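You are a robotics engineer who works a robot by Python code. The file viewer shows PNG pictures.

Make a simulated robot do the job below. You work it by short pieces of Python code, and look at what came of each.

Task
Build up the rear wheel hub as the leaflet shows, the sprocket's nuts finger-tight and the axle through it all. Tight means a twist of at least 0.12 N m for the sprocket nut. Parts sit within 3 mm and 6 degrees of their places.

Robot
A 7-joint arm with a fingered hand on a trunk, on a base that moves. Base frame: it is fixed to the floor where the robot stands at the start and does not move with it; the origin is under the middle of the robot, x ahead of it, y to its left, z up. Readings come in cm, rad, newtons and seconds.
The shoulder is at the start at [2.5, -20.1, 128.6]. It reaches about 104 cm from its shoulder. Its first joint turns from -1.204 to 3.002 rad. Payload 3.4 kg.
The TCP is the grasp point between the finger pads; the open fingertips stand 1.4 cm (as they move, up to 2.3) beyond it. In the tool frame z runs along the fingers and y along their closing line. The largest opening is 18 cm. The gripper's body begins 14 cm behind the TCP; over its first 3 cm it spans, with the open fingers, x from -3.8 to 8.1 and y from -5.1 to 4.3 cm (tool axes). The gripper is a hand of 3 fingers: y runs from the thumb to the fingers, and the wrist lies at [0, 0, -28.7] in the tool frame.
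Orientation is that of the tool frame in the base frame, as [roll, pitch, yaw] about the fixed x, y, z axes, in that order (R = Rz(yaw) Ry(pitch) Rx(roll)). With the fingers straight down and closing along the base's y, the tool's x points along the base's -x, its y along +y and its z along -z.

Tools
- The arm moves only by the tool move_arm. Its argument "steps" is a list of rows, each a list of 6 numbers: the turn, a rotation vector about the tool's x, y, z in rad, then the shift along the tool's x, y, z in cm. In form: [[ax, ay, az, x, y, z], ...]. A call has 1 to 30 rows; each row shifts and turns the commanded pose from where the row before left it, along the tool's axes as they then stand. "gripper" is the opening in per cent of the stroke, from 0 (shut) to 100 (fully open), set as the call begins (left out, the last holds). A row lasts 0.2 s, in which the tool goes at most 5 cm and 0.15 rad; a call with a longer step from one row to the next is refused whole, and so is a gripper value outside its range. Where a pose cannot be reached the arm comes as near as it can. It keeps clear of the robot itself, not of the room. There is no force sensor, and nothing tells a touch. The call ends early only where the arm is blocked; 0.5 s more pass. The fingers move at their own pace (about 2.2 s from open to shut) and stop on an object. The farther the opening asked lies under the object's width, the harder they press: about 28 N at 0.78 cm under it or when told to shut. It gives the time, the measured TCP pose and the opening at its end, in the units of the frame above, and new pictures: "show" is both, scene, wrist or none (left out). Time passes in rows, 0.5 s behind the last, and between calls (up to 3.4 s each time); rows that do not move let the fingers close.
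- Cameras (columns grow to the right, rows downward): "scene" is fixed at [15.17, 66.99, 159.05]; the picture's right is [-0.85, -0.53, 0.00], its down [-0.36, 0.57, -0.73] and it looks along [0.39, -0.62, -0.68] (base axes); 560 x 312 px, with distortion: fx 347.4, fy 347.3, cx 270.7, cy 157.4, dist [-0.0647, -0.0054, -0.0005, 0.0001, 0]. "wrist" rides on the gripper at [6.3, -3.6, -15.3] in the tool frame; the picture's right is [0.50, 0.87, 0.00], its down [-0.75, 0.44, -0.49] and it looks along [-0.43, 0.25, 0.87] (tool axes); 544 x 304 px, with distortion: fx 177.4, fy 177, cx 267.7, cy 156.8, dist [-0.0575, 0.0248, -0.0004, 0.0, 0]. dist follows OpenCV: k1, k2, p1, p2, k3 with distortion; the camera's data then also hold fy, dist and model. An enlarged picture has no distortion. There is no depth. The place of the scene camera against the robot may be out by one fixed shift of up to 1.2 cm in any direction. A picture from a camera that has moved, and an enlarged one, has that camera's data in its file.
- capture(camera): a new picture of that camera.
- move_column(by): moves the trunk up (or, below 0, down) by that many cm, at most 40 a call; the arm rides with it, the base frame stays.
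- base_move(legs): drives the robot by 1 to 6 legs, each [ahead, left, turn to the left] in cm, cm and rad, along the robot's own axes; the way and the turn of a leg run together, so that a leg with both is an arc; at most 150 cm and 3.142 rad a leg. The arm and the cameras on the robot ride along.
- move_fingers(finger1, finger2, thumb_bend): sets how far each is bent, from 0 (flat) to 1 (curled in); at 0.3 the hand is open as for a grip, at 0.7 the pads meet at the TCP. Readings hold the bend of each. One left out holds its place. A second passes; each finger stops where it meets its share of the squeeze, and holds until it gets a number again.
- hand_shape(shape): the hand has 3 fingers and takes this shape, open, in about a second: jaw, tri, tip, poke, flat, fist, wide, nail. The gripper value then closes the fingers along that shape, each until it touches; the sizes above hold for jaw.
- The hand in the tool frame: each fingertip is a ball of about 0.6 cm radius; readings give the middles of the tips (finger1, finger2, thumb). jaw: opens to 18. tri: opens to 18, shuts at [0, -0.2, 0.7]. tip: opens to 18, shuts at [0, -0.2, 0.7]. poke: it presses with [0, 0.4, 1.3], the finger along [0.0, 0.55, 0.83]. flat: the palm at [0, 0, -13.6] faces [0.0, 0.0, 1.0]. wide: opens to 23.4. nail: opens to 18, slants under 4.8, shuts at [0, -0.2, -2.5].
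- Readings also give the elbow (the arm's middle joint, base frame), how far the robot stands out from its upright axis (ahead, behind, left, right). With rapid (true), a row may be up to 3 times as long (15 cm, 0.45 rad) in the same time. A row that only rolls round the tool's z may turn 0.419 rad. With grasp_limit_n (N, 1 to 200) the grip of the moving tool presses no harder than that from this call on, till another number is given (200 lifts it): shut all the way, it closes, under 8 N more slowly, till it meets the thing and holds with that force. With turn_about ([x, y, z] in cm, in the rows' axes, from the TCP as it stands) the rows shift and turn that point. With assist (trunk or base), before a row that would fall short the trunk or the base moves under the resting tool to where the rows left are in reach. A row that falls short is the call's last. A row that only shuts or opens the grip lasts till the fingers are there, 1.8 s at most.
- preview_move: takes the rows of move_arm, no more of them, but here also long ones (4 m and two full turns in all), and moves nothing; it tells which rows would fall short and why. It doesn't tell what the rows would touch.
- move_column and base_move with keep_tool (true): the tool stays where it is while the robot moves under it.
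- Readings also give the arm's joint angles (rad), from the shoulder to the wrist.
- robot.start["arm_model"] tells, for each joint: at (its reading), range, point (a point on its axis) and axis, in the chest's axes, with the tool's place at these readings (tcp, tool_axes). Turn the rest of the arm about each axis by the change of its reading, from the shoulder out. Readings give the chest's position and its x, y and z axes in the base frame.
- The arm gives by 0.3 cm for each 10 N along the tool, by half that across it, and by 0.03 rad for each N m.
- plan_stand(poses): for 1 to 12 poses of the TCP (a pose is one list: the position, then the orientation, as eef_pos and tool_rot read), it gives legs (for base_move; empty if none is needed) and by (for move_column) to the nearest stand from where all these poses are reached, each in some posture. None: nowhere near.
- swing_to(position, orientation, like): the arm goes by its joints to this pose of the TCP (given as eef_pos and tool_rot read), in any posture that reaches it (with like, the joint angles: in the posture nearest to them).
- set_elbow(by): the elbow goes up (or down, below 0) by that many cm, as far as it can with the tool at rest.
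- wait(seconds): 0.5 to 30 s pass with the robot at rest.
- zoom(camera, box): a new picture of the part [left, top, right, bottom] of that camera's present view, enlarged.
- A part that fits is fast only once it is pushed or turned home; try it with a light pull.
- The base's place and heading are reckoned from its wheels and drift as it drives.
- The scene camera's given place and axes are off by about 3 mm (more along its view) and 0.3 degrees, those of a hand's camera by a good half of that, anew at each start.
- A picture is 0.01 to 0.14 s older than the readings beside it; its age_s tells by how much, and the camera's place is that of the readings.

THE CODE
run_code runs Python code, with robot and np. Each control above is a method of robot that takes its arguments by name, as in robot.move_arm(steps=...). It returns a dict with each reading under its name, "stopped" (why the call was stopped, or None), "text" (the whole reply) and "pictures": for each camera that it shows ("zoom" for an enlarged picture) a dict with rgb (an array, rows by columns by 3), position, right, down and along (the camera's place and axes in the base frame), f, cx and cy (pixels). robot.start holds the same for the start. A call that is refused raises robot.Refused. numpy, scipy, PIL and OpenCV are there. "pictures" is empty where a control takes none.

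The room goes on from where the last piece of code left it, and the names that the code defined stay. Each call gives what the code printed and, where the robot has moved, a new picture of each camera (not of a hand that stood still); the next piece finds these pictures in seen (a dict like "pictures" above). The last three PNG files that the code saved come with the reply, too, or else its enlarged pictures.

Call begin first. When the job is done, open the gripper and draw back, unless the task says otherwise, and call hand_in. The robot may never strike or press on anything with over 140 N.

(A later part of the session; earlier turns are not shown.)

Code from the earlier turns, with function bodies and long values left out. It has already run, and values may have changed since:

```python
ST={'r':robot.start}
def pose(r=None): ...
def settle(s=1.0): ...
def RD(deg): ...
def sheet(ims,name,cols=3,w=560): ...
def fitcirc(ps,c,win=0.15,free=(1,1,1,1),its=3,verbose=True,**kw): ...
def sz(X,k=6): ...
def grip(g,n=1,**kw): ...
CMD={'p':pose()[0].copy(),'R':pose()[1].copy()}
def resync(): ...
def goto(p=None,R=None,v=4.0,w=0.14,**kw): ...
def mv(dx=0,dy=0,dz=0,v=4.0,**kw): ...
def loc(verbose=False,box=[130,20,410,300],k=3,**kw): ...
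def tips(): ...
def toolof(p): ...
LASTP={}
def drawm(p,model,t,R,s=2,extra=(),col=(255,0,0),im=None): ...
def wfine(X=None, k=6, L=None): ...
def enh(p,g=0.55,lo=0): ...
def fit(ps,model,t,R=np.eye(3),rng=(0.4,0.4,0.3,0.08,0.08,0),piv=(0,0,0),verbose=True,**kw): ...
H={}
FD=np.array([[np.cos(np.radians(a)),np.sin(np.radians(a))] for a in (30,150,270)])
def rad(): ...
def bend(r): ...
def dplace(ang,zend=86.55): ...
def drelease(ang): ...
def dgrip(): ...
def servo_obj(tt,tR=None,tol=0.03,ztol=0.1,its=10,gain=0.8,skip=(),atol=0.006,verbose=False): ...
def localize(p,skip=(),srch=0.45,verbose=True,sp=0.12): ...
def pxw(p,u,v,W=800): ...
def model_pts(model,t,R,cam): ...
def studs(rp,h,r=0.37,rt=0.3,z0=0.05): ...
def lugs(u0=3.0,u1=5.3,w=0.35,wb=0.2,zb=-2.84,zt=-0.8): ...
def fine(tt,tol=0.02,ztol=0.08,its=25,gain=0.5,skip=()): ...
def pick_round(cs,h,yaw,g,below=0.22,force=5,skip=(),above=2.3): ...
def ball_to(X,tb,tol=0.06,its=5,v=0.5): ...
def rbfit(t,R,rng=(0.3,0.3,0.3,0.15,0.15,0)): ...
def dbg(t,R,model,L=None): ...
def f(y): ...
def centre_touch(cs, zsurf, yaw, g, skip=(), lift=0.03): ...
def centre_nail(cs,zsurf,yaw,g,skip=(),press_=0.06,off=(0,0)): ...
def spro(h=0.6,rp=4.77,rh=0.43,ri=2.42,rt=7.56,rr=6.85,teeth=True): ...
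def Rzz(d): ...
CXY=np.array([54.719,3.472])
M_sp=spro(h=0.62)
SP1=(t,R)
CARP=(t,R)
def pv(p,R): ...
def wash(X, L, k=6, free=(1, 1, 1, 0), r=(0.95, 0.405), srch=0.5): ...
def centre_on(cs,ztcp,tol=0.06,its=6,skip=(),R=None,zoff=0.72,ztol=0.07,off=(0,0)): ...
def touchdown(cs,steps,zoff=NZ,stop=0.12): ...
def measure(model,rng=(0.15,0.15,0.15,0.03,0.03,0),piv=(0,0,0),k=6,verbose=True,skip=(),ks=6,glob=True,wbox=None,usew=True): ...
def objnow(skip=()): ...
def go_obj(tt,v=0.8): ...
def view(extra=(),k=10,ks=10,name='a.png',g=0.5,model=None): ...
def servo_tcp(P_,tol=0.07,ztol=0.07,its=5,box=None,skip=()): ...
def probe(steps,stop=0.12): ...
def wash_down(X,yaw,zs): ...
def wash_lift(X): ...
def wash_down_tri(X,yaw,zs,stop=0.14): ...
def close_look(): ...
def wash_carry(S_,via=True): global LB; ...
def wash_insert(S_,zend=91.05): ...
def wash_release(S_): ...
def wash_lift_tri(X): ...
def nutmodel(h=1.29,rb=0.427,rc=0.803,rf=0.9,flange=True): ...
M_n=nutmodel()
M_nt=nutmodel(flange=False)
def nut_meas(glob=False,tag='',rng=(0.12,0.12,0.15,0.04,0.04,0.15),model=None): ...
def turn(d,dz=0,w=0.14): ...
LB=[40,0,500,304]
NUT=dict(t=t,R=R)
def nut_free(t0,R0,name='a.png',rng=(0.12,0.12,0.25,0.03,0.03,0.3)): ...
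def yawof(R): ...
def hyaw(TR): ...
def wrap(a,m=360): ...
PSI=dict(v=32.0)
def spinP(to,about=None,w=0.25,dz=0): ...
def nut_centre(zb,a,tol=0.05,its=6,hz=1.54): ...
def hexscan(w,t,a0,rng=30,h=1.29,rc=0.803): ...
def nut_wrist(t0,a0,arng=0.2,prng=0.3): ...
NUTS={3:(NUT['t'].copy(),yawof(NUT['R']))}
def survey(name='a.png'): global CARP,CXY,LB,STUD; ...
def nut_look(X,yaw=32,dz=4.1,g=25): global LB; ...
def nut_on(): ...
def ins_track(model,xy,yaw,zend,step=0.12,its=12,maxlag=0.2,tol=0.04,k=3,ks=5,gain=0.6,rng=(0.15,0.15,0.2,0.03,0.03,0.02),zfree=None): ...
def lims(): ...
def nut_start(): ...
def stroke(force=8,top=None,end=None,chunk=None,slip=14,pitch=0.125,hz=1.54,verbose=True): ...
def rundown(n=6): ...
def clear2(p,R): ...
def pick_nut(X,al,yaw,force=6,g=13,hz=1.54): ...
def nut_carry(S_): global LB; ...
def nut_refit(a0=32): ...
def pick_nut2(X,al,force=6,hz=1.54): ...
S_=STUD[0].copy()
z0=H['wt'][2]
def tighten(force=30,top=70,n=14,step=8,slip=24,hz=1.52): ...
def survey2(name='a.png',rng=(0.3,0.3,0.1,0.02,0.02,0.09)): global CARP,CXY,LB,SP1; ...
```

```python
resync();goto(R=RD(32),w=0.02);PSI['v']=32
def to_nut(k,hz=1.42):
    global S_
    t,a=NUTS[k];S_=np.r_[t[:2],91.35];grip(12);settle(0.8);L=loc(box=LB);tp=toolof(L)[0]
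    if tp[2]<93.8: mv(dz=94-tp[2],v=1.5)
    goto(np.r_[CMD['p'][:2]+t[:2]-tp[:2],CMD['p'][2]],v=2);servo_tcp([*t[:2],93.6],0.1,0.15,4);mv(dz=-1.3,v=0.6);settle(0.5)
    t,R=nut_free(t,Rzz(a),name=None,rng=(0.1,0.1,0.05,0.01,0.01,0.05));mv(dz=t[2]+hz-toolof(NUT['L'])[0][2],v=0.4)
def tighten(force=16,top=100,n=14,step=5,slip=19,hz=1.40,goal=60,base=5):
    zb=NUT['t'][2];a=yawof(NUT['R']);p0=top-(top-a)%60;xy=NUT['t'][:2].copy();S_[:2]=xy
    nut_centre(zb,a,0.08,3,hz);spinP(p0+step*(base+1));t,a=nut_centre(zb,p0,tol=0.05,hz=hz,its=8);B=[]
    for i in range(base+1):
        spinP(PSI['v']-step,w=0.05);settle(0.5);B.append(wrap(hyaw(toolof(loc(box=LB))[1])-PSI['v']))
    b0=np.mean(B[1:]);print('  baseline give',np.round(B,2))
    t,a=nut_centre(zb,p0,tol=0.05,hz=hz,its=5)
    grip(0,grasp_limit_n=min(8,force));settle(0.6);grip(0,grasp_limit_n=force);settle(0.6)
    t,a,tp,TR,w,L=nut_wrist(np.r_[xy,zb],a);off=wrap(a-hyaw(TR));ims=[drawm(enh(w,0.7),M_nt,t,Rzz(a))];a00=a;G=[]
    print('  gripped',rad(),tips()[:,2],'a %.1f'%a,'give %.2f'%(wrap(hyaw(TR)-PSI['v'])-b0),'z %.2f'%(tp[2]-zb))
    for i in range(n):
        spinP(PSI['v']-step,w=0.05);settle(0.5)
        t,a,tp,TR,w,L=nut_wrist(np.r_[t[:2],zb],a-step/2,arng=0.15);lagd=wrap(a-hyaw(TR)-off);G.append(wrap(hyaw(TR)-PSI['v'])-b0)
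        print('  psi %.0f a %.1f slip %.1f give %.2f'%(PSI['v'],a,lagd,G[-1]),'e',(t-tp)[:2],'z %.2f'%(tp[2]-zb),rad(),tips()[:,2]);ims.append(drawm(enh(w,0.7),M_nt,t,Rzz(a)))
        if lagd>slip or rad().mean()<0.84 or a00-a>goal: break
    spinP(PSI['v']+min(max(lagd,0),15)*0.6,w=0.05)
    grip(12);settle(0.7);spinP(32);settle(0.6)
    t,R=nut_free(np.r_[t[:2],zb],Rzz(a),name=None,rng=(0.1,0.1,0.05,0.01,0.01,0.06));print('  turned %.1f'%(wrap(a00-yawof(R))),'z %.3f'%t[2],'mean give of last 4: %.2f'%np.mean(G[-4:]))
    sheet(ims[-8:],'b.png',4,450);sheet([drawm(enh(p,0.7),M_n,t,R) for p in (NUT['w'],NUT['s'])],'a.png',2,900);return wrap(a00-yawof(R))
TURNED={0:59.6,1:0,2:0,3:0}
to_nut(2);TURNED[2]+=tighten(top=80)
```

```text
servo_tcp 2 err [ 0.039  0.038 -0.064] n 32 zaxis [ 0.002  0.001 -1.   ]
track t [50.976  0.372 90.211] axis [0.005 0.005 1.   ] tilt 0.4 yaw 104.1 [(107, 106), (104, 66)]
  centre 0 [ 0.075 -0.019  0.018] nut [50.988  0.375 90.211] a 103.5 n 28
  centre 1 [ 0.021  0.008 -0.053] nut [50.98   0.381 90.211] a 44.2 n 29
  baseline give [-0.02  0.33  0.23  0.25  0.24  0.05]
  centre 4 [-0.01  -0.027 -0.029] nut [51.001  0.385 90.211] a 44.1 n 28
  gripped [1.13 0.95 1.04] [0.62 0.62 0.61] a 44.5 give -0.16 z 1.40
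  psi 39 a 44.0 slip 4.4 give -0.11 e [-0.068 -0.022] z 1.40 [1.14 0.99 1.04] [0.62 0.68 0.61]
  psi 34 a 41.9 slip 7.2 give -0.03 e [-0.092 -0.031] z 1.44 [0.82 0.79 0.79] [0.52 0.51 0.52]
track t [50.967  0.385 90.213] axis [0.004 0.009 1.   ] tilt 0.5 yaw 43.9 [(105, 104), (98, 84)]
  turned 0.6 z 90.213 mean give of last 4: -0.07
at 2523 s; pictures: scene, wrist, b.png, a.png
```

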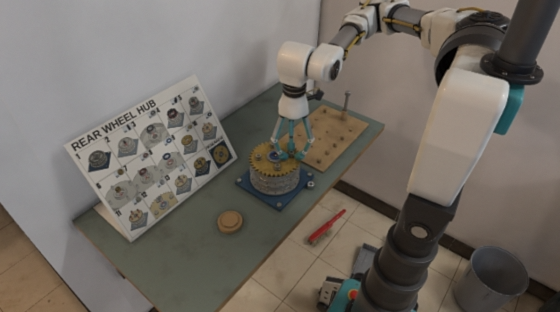

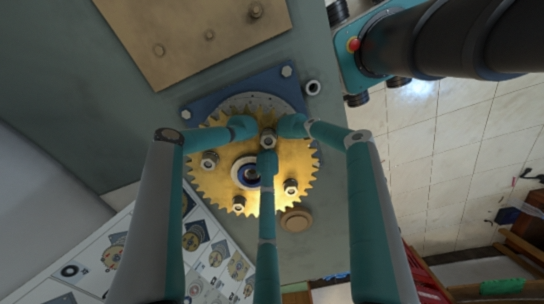

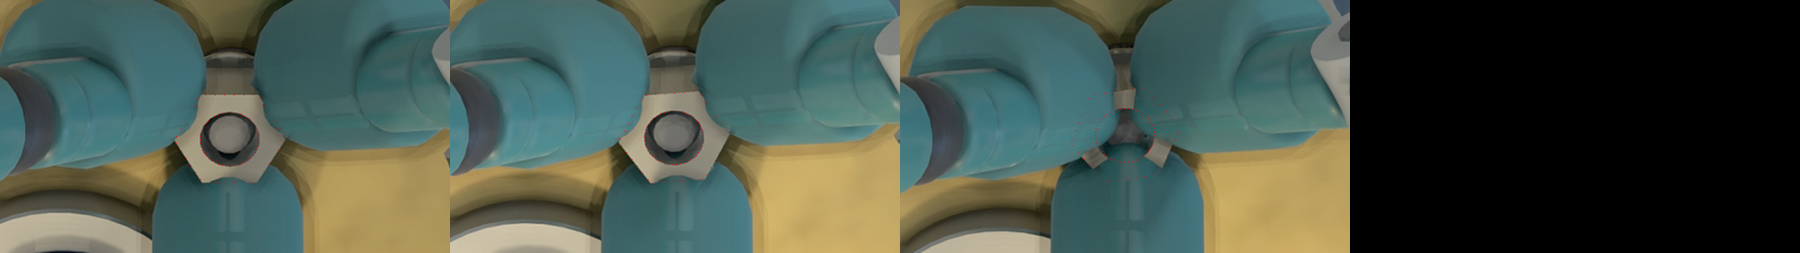

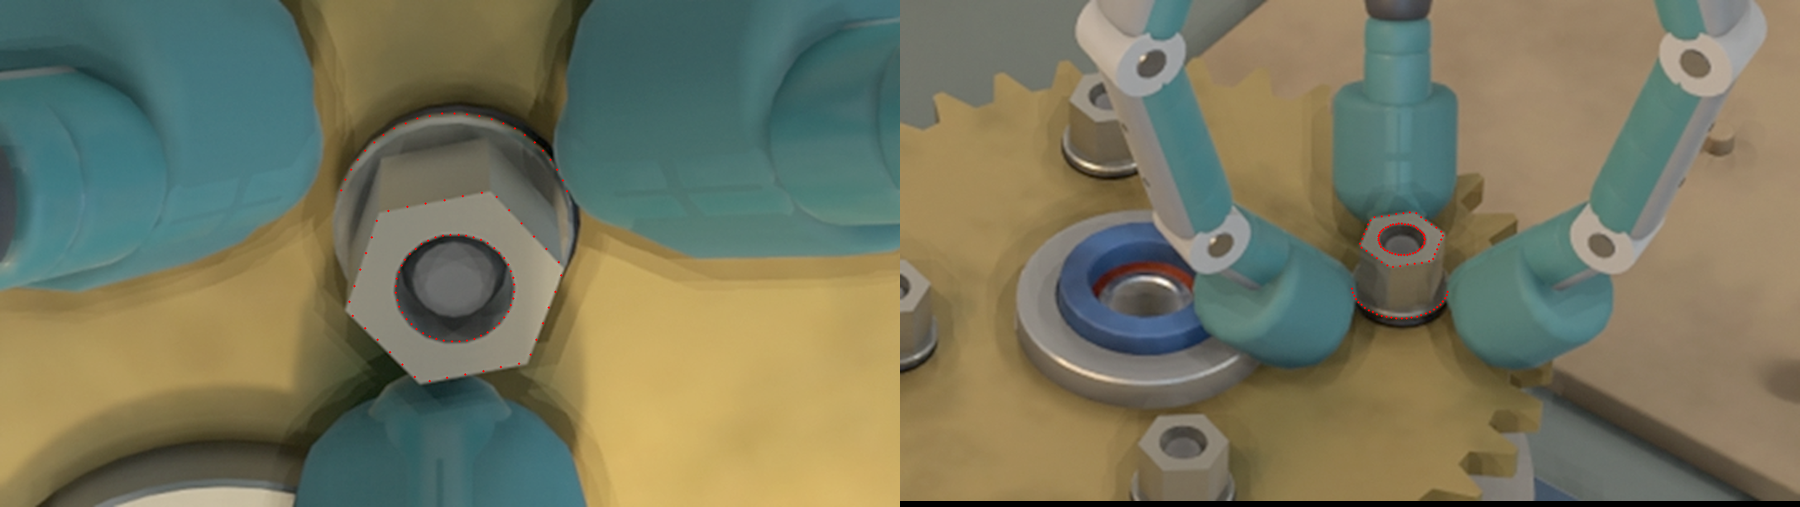

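```python
def tighten2(force=10,top=80,nb=16,n=30,step=2.0,slip=19,hz=1.42,goal=70,rmin=0.9,wind=8):
    zb=NUT['t'][2];a=yawof(NUT['R']);p0=top-(top-a)%60;xy=NUT['t'][:2].copy();S_[:2]=xy
    nut_centre(zb,a,0.08,3,hz);spinP(p0+step*(nb+2));t,a=nut_centre(zb,p0,tol=0.04,hz=hz,its=8);B=[]
    for i in range(nb+2):
        spinP(PSI['v']-step,w=0.05);B.append(wrap(hyaw(toolof(loc(box=LB))[1])-PSI['v']))
    b0=np.mean(B[2:]);print('  baseline %.3f sd %.3f'%(b0,np.std(B[2:])),np.round(B,2))
    t,a=nut_centre(zb,p0,tol=0.06,hz=hz,its=4)
    grip(0,grasp_limit_n=force);settle(1.5)
    t,a,tp,TR,w,L=nut_wrist(np.r_[xy,zb],a);off=wrap(a-hyaw(TR));ims=[drawm(enh(w,0.7),M_nt,t,Rzz(a))];a00=a;G=[]
    print('  gripped',rad(),tips()[:,2],'a %.1f'%a,'give %.2f'%(wrap(hyaw(TR)-PSI['v'])-b0),'z %.2f'%(tp[2]-zb))
    spinP(PSI['v']-wind,w=0.05)
    for i in range(n):
        spinP(PSI['v']-step,w=0.05)
        t,a,tp,TR,w,L=nut_wrist(np.r_[t[:2],zb],a-step/2,arng=0.12,prng=0.12);lagd=wrap(a-hyaw(TR)-off);G.append((a00-a,lagd,wrap(hyaw(TR)-PSI['v'])-b0,rad().mean()))
        ims.append(drawm(enh(w,0.7),M_nt,t,Rzz(a)))
        if lagd>slip or rad().mean()<rmin or a00-a>goal: break
    G=np.array(G);print('  (turned, lag, give, r):',' '.join('(%.0f,%.0f,%.2f,%.2f)'%tuple(g) for g in G));print('  end',rad(),tips()[:,2],'e',(t-tp))
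    spinP(PSI['v']+min(max(lagd,0),15)*0.6,w=0.05)
    grip(12);settle(0.7);spinP(32);settle(0.6)
    t,R=nut_free(np.r_[t[:2],zb],Rzz(a),name=None,rng=(0.1,0.1,0.05,0.01,0.01,0.06));print('  turned %.1f'%(wrap(a00-yawof(R))),'z %.3f'%t[2],'mean give %.3f -> %.3f N m'%(G[:,2].mean(),np.radians(G[:,2].mean())/0.03))
    sheet(ims[::-max(1,len(ims)//8)][:8],'b.png',4,450);sheet([drawm(enh(p,0.7),M_n,t,R) for p in (NUT['w'],NUT['s'])],'a.png',2,900);LASTP['G']=G;return wrap(a00-yawof(R))
TURNED[2]+=tighten2()
```

```text
centre 0 [-0.06   0.028  0.053] nut [50.983  0.4   90.213] a 43.6 n 27
  centre 1 [ 0.008  0.006 -0.037] nut [50.963  0.391 90.213] a 43.6 n 27
  baseline 0.377 sd 0.138 [0.27 0.36 0.25 0.6  0.57 0.35 0.55 0.18 0.46 0.44 0.11 0.35 0.38 0.37 0.24 0.32 0.32 0.54]
  centre 3 [-0.009 -0.011  0.05 ] nut [50.959  0.392 90.213] a 43.7 n 28
  gripped [0.87 0.86 0.85] [0.65 0.6  0.55] a 44.2 give -0.09 z 1.37
  (turned, lag, give, r): (-1,11,-0.13,0.88)
  end [0.97 0.82 0.85] [0.76 0.61 0.55] e [-0.035  0.027 -1.39 ]
track t [50.961  0.407 90.211] axis [ 0.006 -0.004  1.   ] tilt 0.4 yaw 44.3 [(108, 105), (99, 86)]
  turned -0.1 z 90.211 mean give -0.131 -> -0.076 N m
at 2549 s; pictures: scene, wrist, b.png, a.png
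```

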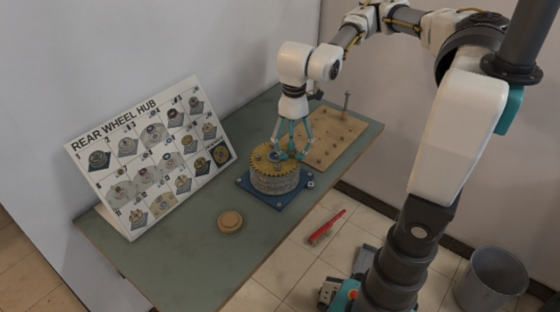

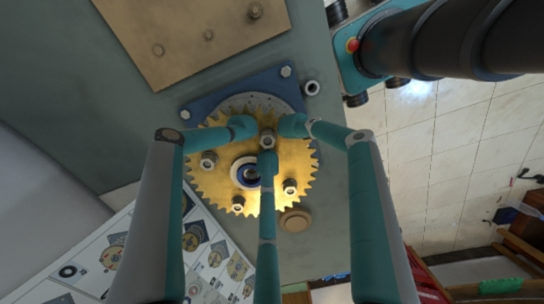

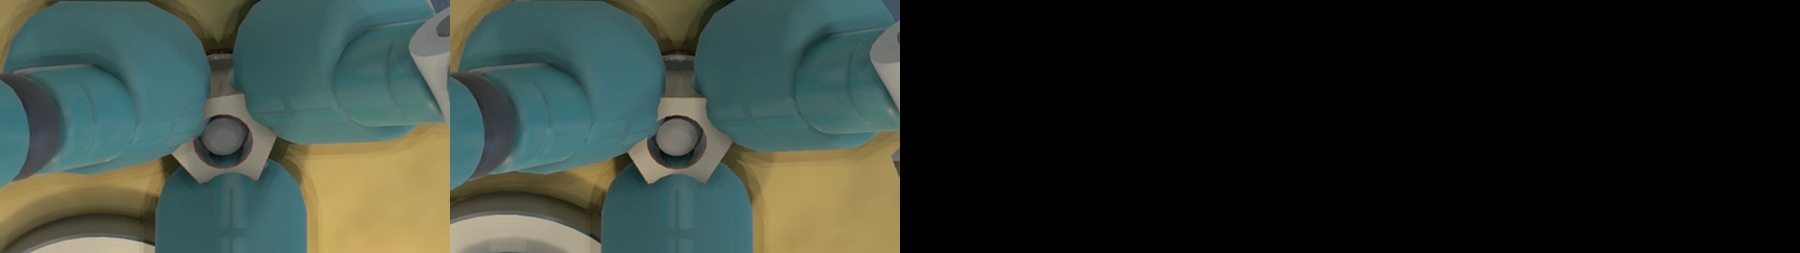

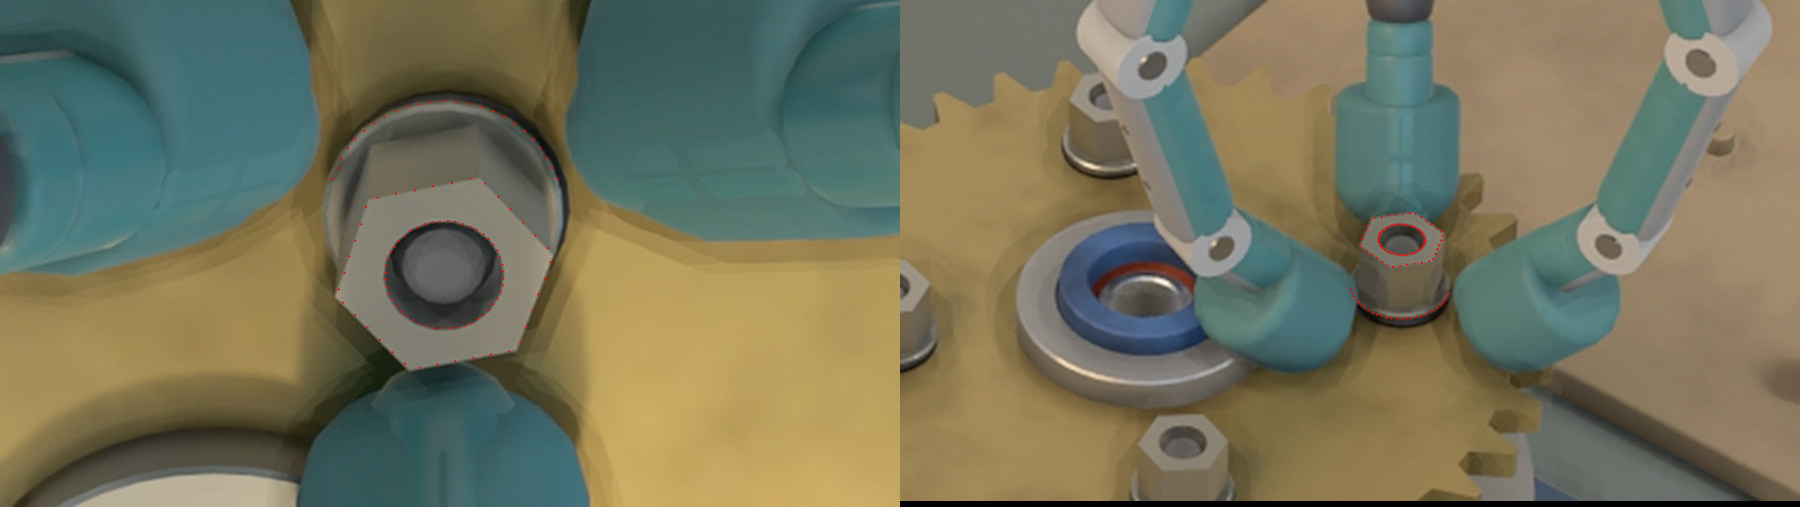

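```python
def tighten2(force=10,top=80,nb=12,n=40,step=2.0,slip=20,hz=1.45,goal=70,rmin=0.74,wind=8):
    zb=NUT['t'][2];a=yawof(NUT['R']);p0=top-(top-a)%60;xy=NUT['t'][:2].copy();S_[:2]=xy
    nut_centre(zb,a,0.08,3,hz);spinP(p0+step*(nb+1));t,a=nut_centre(zb,p0,tol=0.04,hz=hz,its=10);B=[]
    def gv(): return wrap(hyaw(toolof(loc(box=LB))[1])-PSI['v'])
    for i in range(nb+1): spinP(PSI['v']-step,w=0.05);B.append(gv())
    b0=np.mean(B[1:]);print('  baseline %.3f sd %.3f'%(b0,np.std(B[1:])))
    grip(0,grasp_limit_n=min(force,7));settle(0.8);r1=rad();grip(0,grasp_limit_n=force);settle(1.5)
    t,a,tp,TR,w,L=nut_wrist(np.r_[xy,zb],a);off=wrap(a-hyaw(TR));ims=[drawm(enh(w,0.7),M_nt,t,Rzz(a))];a00=a;G=[]
    print('  gripped',r1,rad(),tips()[:,2],'a %.1f'%a,'give %.2f'%(wrap(hyaw(TR)-PSI['v'])-b0),'e',t-tp)
    spinP(PSI['v']-wind,w=0.05)
    for i in range(n):
        spinP(PSI['v']-step,w=0.05)
        t,a,tp,TR,w,L=nut_wrist(np.r_[t[:2],zb],a-step/2,arng=0.12,prng=0.12);lagd=wrap(a-hyaw(TR)-off);G.append((a00-a,lagd,wrap(hyaw(TR)-PSI['v'])-b0,rad().mean()))
        ims.append(drawm(enh(w,0.7),M_nt,t,Rzz(a)))
        if lagd>slip or rad().mean()<rmin or rad().min()<0.6 or a00-a>goal: break
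    G=np.array(G);print('  (turned, lag, give, r):',' '.join('(%.0f,%.0f,%.2f,%.2f)'%tuple(g) for g in G));print('  end',rad(),tips()[:,2],'e',(t-tp))
    grip(12);settle(0.7);B=[]
    for i in range(nb+1): spinP(PSI['v']-step,w=0.05);B.append(gv())
    b1=np.mean(B[1:])-b0;print('  baseline after %.3f sd %.3f'%(b1,np.std(B[1:])))
    spinP(32);settle(0.6)
    t,R=nut_free(np.r_[t[:2],zb],Rzz(a),name=None,rng=(0.1,0.1,0.05,0.01,0.01,0.06));gm=G[-10:,2].mean()-b1/2
    print('  turned %.1f'%(wrap(a00-yawof(R))),'z %.3f'%t[2],'give of last 10: %.3f -> %.3f N m'%(gm,np.radians(gm)/0.03))
    sheet(ims[::-max(1,len(ims)//8)][:8],'b.png',4,450);sheet([drawm(enh(p,0.7),M_n,t,R) for p in (NUT['w'],NUT['s'])],'a.png',2,900);LASTP['G']=G;return wrap(a00-yawof(R))
TURNED[2]+=tighten2(force=11)
```

```text
centre 0 [0.002 0.051 0.068] nut [50.977  0.404 90.211] a 43.5 n 29
  centre 2 [-0.033  0.016 -0.014] nut [50.952  0.404 90.211] a 43.8 n 26
  baseline 0.378 sd 0.156
  gripped [1.17 1.17 1.04] [1.17 1.17 1.02] [0.72 0.71 0.64] a 42.8 give -0.20 e [-0.068  0.068 -1.479]
  (turned, lag, give, r): (-0,10,-0.25,1.11) (3,9,-0.24,1.02) (5,9,0.17,1.02) (7,9,0.31,1.02) (8,10,0.12,1.09) (10,10,0.03,1.09) (9,12,0.20,1.09) (9,14,0.16,1.09) (10,16,-0.00,1.09) (10,17,0.40,1.08) (12,18,0.38,1.08) (13,18,0.32,1.08) (15,19,0.36,1.08) (17,19,0.10,1.08) (17,20,0.56,1.05)
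  end [1.12 1.05 0.98] [0.56 0.68 0.82] e [-0.055  0.093 -1.576]
  baseline after -0.076 sd 0.172
track t [50.923  0.488 90.204] axis [0.002 0.005 1.   ] tilt 0.3 yaw 26.7 [(108, 108), (100, 91)]
  turned 16.1 z 90.204 give of last 10: 0.287 -> 0.167 N m
at 2587 s; pictures: scene, wrist, b.png, a.png
```

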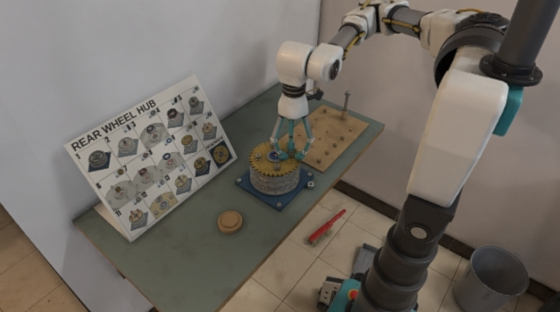

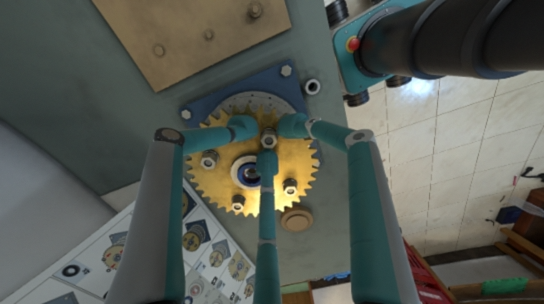

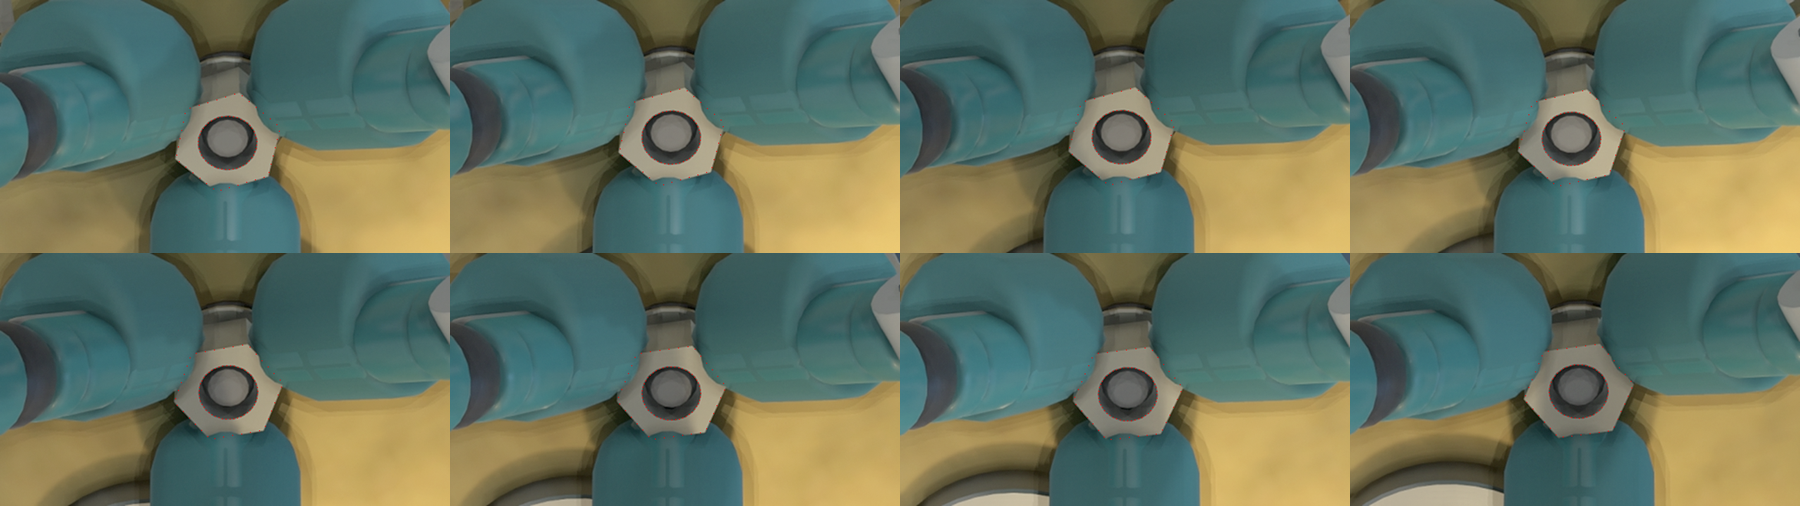

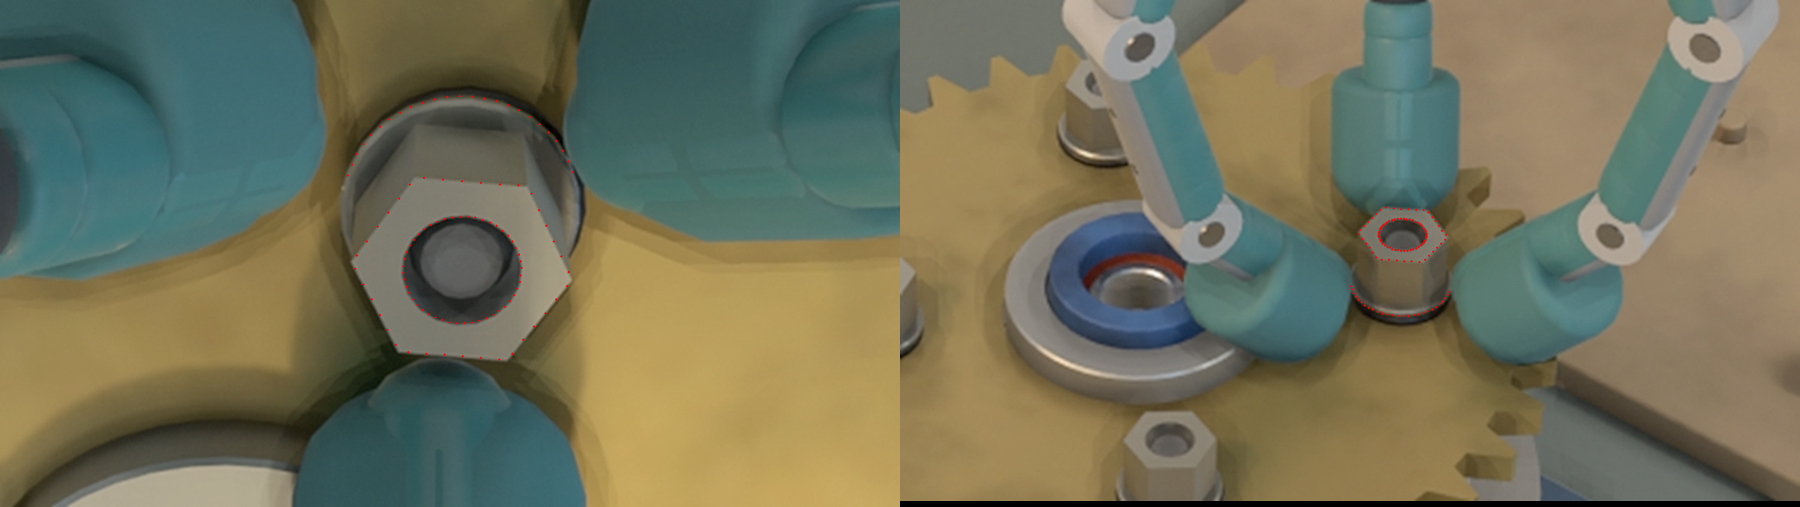

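```python
def short(force=13,top=75,hz=1.47,slip=19,n=8,step=5,wind=14,rmin=0.76):
    zb=NUT['t'][2];a=yawof(NUT['R']);p0=top-(top-a)%60;xy=NUT['t'][:2].copy();S_[:2]=xy
    spinP(p0);t,a=nut_centre(zb,p0,tol=0.04,hz=hz,its=8)
    grip(0,grasp_limit_n=7);settle(0.6);grip(0,grasp_limit_n=10);settle(0.5);grip(0,grasp_limit_n=force);settle(0.6)
    t,a,tp,TR,w,L=nut_wrist(np.r_[xy,zb],a);off=wrap(a-hyaw(TR));a00=a;G=[];r0=rad()
    for i in range(n):
        d=wind if i==0 else step;spinP(PSI['v']-d,w=0.1)
        t,a,tp,TR,w,L=nut_wrist(np.r_[t[:2],zb],a-step/2,arng=0.12,prng=0.12);lagd=wrap(a-hyaw(TR)-off);G.append((a00-a,lagd,rad().mean()))
        if lagd>slip-2 or rad().mean()<rmin or rad().min()<0.62: break
    print('  grip',r0,'(turned, lag, r):',' '.join('(%.0f,%.0f,%.2f)'%tuple(g) for g in G),'e',t-tp);im=drawm(enh(w,0.7),M_nt,t,Rzz(a))
    grip(12);settle(0.6);t,a,tp,TR,w,L=nut_wrist(np.r_[t[:2],zb],a,arng=0.12,prng=0.15);NUT.update(t=t,R=Rzz(a));return a00-a,im
def snug(k,force=13,n=5,goal=50):
    ims=[]
    for i in range(n):
        d,im=short(force);TURNED[k]+=d;ims.append(im);print('  stroke',i,'turned %.1f total %.1f'%(d,TURNED[k]))
        if d<2.5 or TURNED[k]>goal: break
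    spinP(32);settle(0.6);t,R=nut_free(NUT['t'],NUT['R'],name=None,rng=(0.1,0.1,0.05,0.01,0.01,0.06));NUTS[k]=(t.copy(),yawof(R))
    sheet(ims+[drawm(enh(p,0.7),M_n,t,R) for p in (NUT['w'],NUT['s'])],'a.png',4,480)
snug(2)
```

```text
centre 1 [ 0.039 -0.003 -0.003] nut [50.959  0.504 90.204] a 26.8 n 28
  grip [1.12 1.08 0.93] (turned, lag, r): (-0,14,0.84) (1,18,0.84) e [-0.091  0.055 -1.56 ]
  stroke 0 turned 0.3 total 16.9
track t [50.934  0.51  90.208] axis [-0.006  0.004  1.   ] tilt 0.4 yaw 27.7 [(108, 108), (99, 60)]
at 2600 s; pictures: scene, wrist, a.png
```

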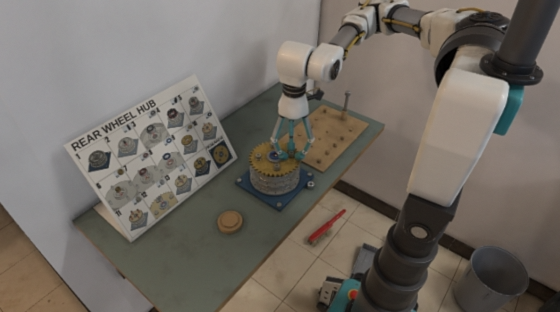

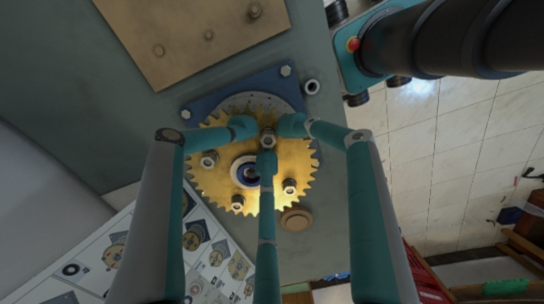

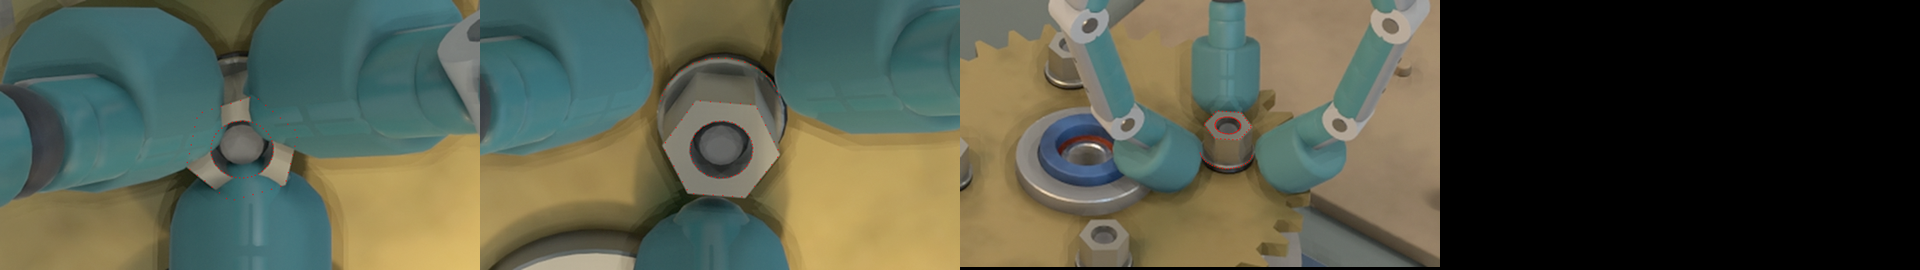

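```python
import inspect
NUTS[2]=(NUT['t'].copy(),yawof(NUT['R']))
to_nut(1);TURNED[1]+=tighten2(force=11);NUTS[1]=(NUT['t'].copy(),yawof(NUT['R']));print(TURNED)
```

```text
servo_tcp 1 err [-0.002  0.03  -0.092] n 30 zaxis [-0.  0. -1.]
track t [51.675  7.214 90.214] axis [0.007 0.007 1.   ] tilt 0.6 yaw 93.7 [(106, 103), (106, 96)]
  centre 2 [ 0.045 -0.003  0.038] nut [51.706  7.232 90.214] a 93.7 n 30
  centre 2 [0.013 0.019 0.017] nut [51.708  7.225 90.214] a 33.8 n 17
  baseline 0.266 sd 0.116
  gripped [1.13 1.23 1.11] [1.06 1.23 0.95] [0.66 0.78 0.68] a 34.6 give -0.25 e [ 0.043  0.063 -1.461]
  (turned, lag, give, r): (1,8,0.23,0.95) (3,9,0.03,0.95) (4,10,0.16,0.95) (6,9,0.06,0.95) (8,9,0.20,0.95) (9,10,0.39,0.97) (11,11,0.19,0.96) (13,10,0.44,1.00) (14,11,0.05,1.01) (16,11,0.17,1.01) (19,11,0.40,1.01) (21,10,0.15,0.98) (22,11,0.29,0.98) (25,11,-0.01,0.98) (25,12,0.22,0.98) (26,13,0.39,0.94) (29,13,0.13,0.94) (30,14,0.34,0.94) (31,14,0.42,0.94) (32,15,0.22,0.94) (35,15,0.33,0.94) (36,16,0.26,0.94) (39,15,0.08,1.00) (41,14,0.23,1.00) (42,16,0.42,0.96) (44,16,0.12,1.00) (44,17,0.35,1.00) (44,19,0.49,1.01) (46,19,0.51,1.01) (48,20,0.28,1.01) (48,21,0.40,1.01)
  end [1.07 1.02 0.93] [0.61 0.64 0.7 ] e [ 0.025  0.019 -1.464]
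  baseline after 0.044 sd 0.132
track t [51.696  7.222 90.196] axis [ 0.007 -0.001  1.   ] tilt 0.4 yaw -14.0 [(109, 106), (99, 78)]
  turned 48.6 z 90.196 give of last 10: 0.291 -> 0.170 N m
{0: 59.6, 1: np.float64(48.589837359667825), 2: np.float64(16.899339356727626), 3: 0}
at 2655 s; pictures: scene, wrist, b.png, a.png
```

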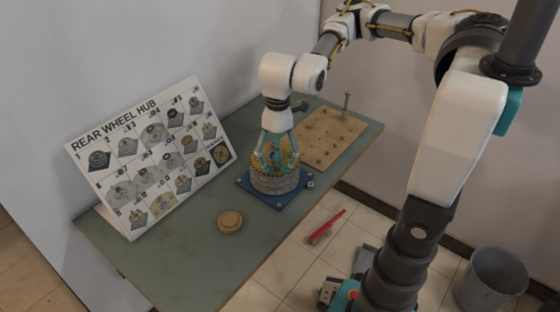

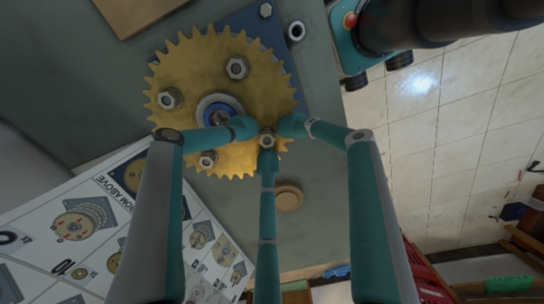

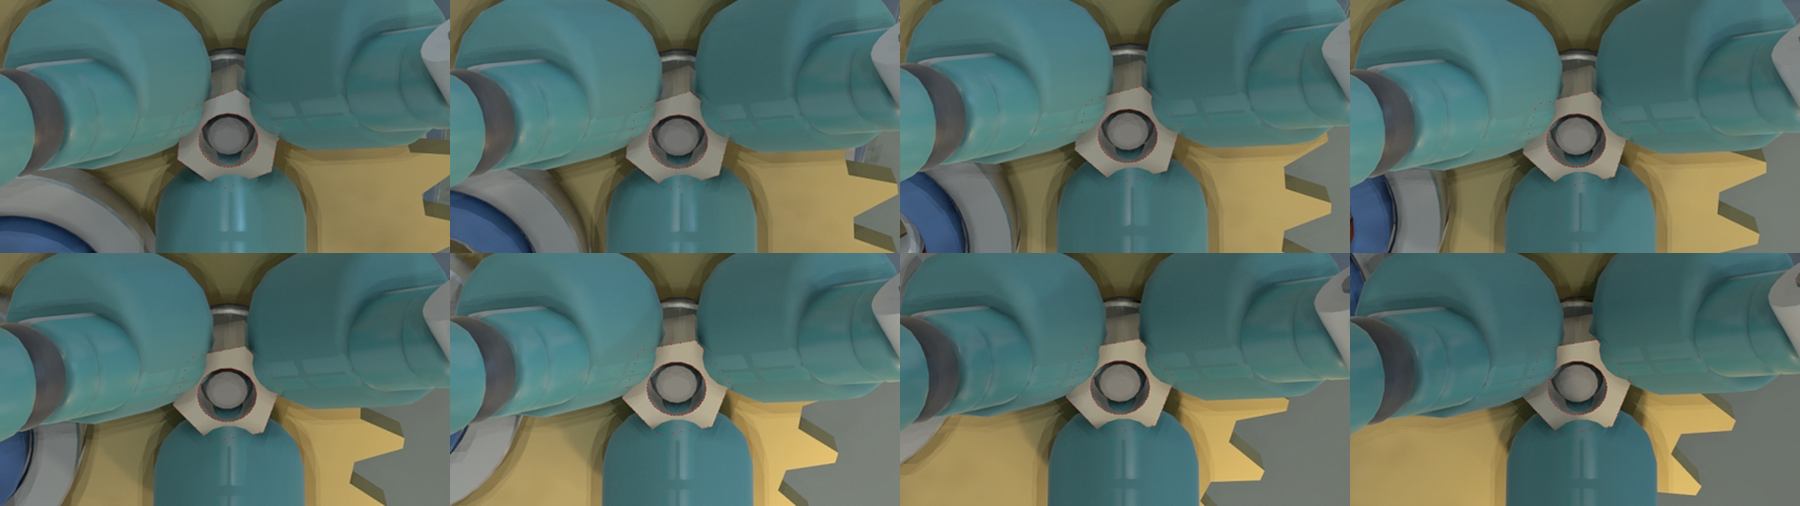

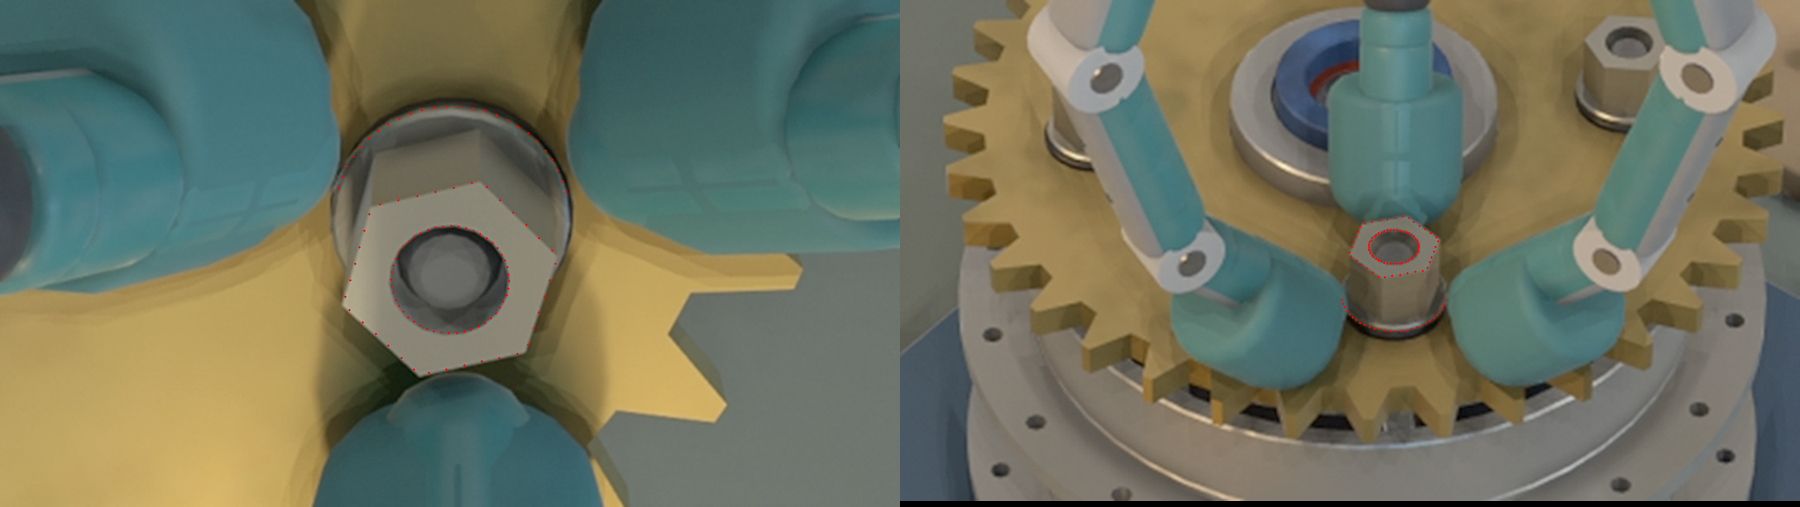

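```python
to_nut(3);TURNED[3]+=tighten2(force=11);NUTS[3]=(NUT['t'].copy(),yawof(NUT['R']));print(TURNED)
```

```text
servo_tcp 1 err [-0.012  0.007 -0.04 ] n 27 zaxis [-0.001  0.    -1.   ]
track t [57.615 -0.275 90.22 ] axis [0.001 0.002 1.   ] tilt 0.1 yaw 39.9 [(107, 107), (106, 61)]
  centre 1 [-0.004 -0.074  0.004] nut [57.619 -0.274 90.22 ] a 40.0 n 25
  centre 4 [-0.014  0.015 -0.042] nut [57.608 -0.274 90.22 ] a 40.3 n 15
  baseline 0.288 sd 0.155
  gripped [1.23 1.25 1.  ] [1.1  1.01 1.  ] [0.65 0.74 0.67] a 40.0 give -0.23 e [-0.054  0.044 -1.417]
  (turned, lag, give, r): (1,9,-0.13,1.03) (1,11,0.02,1.04) (0,13,0.37,1.04) (3,13,0.28,1.06) (4,13,0.39,1.08) (12,7,0.17,1.07) (20,2,-0.12,1.08) (20,4,0.23,1.12) (20,5,0.33,1.09) (21,7,0.05,1.08) (21,9,0.09,1.08) (20,12,-0.03,1.06) (21,13,0.23,1.09) (21,15,-0.04,1.12) (21,17,0.41,1.09) (22,18,0.41,1.07) (22,20,0.13,1.11)
  end [1.18 1.06 1.08] [0.71 0.59 0.78] e [-0.08   0.025 -1.491]
  baseline after 0.028 sd 0.102
track t [57.565 -0.312 90.223] axis [-0.01   0.001  1.   ] tilt 0.6 yaw 18.7 [(108, 107), (100, 83)]
  turned 21.2 z 90.223 give of last 10: 0.166 -> 0.097 N m
{0: 59.6, 1: np.float64(48.589837359667825), 2: np.float64(16.899339356727626), 3: np.float64(21.216614947978968)}
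at 2705 s; pictures: scene, wrist, b.png, a.png
```

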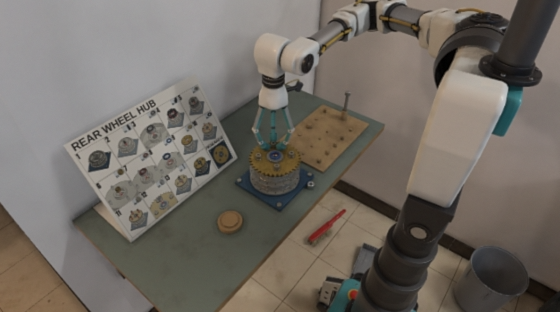

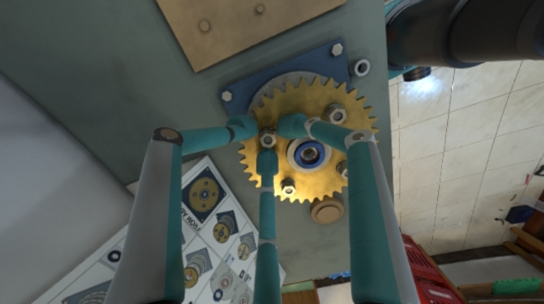

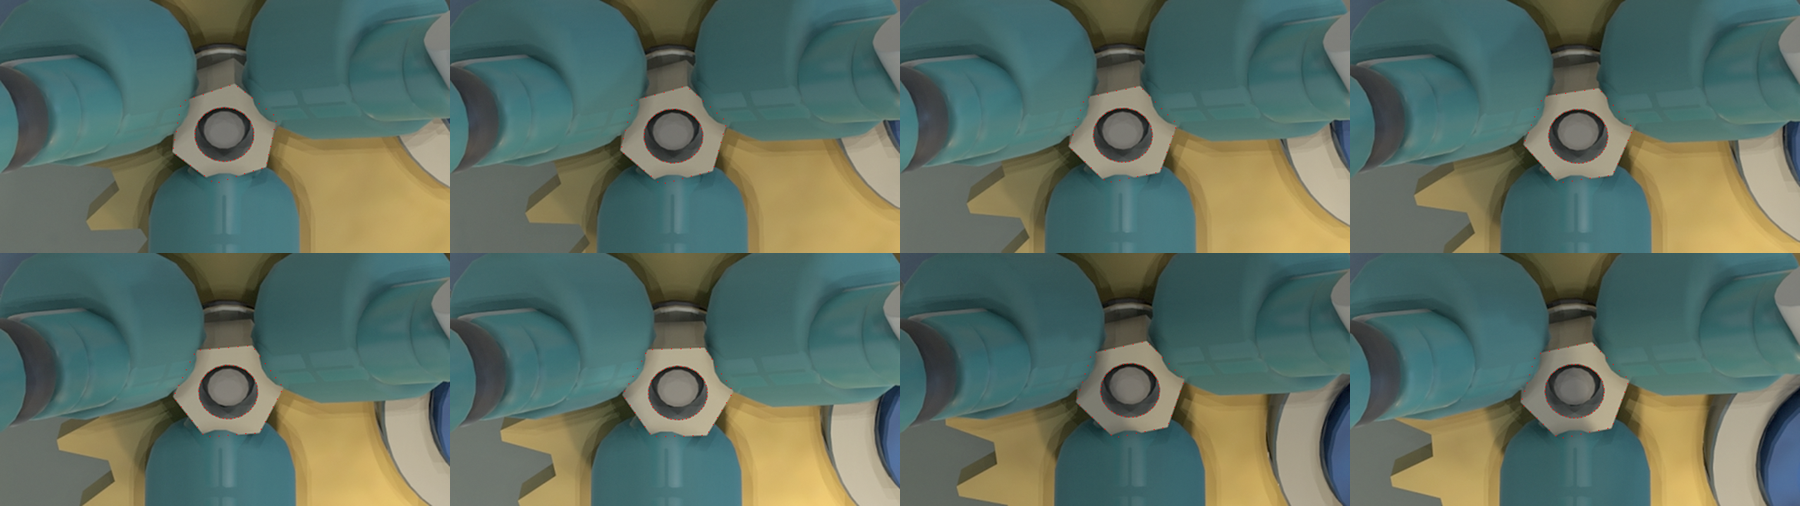

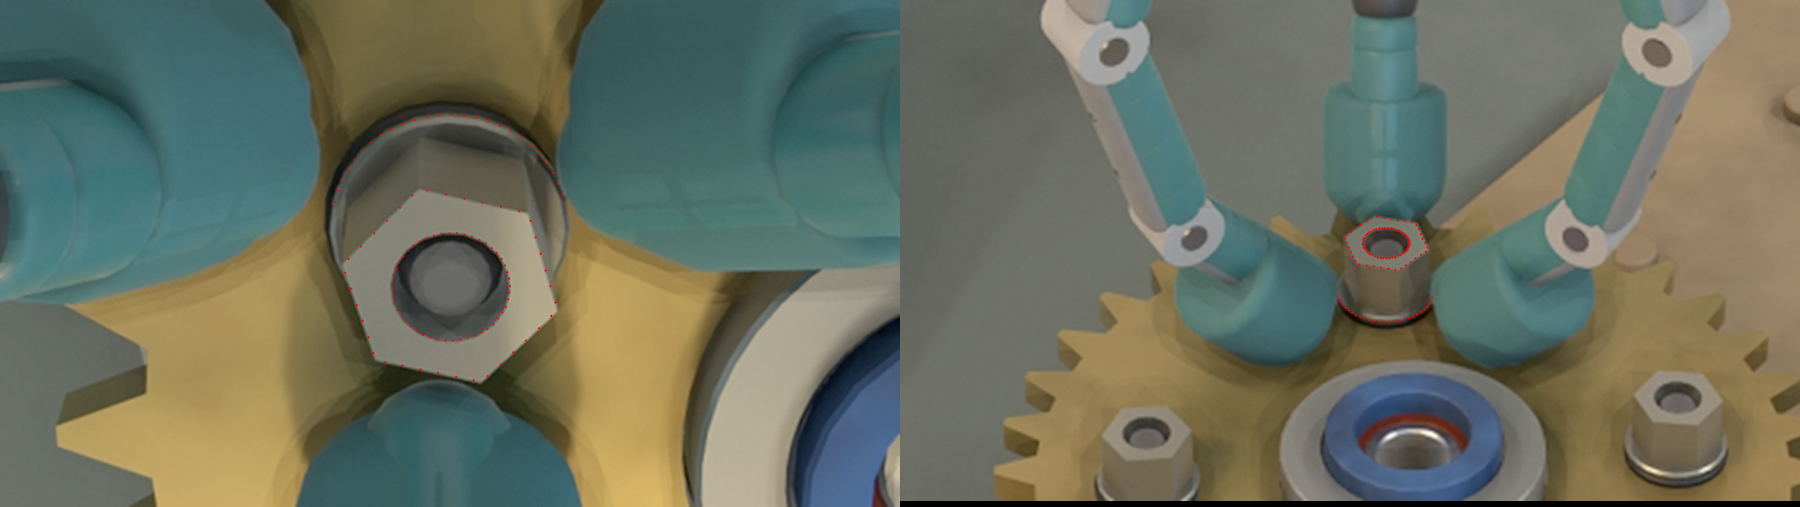

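```python
TURNED[3]+=tighten2(force=15,hz=1.48,rmin=0.65,slip=20);NUTS[3]=(NUT['t'].copy(),yawof(NUT['R']));print(TURNED)
```

```text
centre 0 [-0.063  0.028 -0.022] nut [57.558 -0.309 90.223] a 18.7 n 25
  centre 1 [ 0.011 -0.014  0.06 ] nut [57.55  -0.325 90.223] a 78.7 n 22
  baseline 0.326 sd 0.114
  gripped [1.14 1.   1.18] [1.14 1.   1.16] [0.67 0.7  0.62] a 78.3 give -0.29 e [ 0.008 -0.065 -1.441]
  (turned, lag, give, r): (-1,10,-0.02,1.06) (1,11,-0.10,1.02) (3,11,0.15,1.02) (5,11,-0.07,1.03) (7,11,0.15,1.03) (10,10,0.23,1.03) (13,9,0.16,1.01) (15,8,0.08,1.01) (18,8,-0.04,1.01) (19,8,0.30,1.00) (19,10,0.14,1.04) (21,11,-0.16,1.00) (22,12,0.25,1.02) (24,12,0.27,1.02) (25,13,0.28,1.02) (26,13,0.53,1.02) (28,14,0.26,1.02) (30,14,0.22,1.02) (33,13,0.19,1.02) (35,13,0.18,1.01) (37,12,0.12,1.01) (40,12,0.11,1.01) (41,12,0.40,1.01) (43,12,0.25,1.01) (46,12,0.11,1.01) (45,14,0.31,1.01) (48,14,-0.11,1.01) (50,14,0.21,1.05) (50,16,0.14,1.05) (52,16,0.27,1.05) (54,15,0.26,1.05) (57,15,0.29,1.01) (60,14,0.06,1.01) (62,13,0.36,1.01) (64,14,0.25,1.01) (65,15,0.08,1.01) (66,16,0.28,1.01) (68,16,0.11,1.02) (67,18,-0.15,-0.05)
  end [-0.96 -0.08  0.89] [-0.06  0.34  0.47] e [-0.185  0.234 -1.454]
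  baseline after -0.175 sd 0.164
track t [57.604 -0.243 90.2  ] axis [ 0.004 -0.004  1.   ] tilt 0.3 yaw 11.6 [(106, 101), (99, 68)]
  turned 66.6 z 90.200 give of last 10: 0.266 -> 0.155 N m
{0: 59.6, 1: np.float64(48.589837359667825), 2: np.float64(16.899339356727626), 3: np.float64(87.86616343524528)}
at 2759 s; pictures: scene, wrist, b.png, a.png
```

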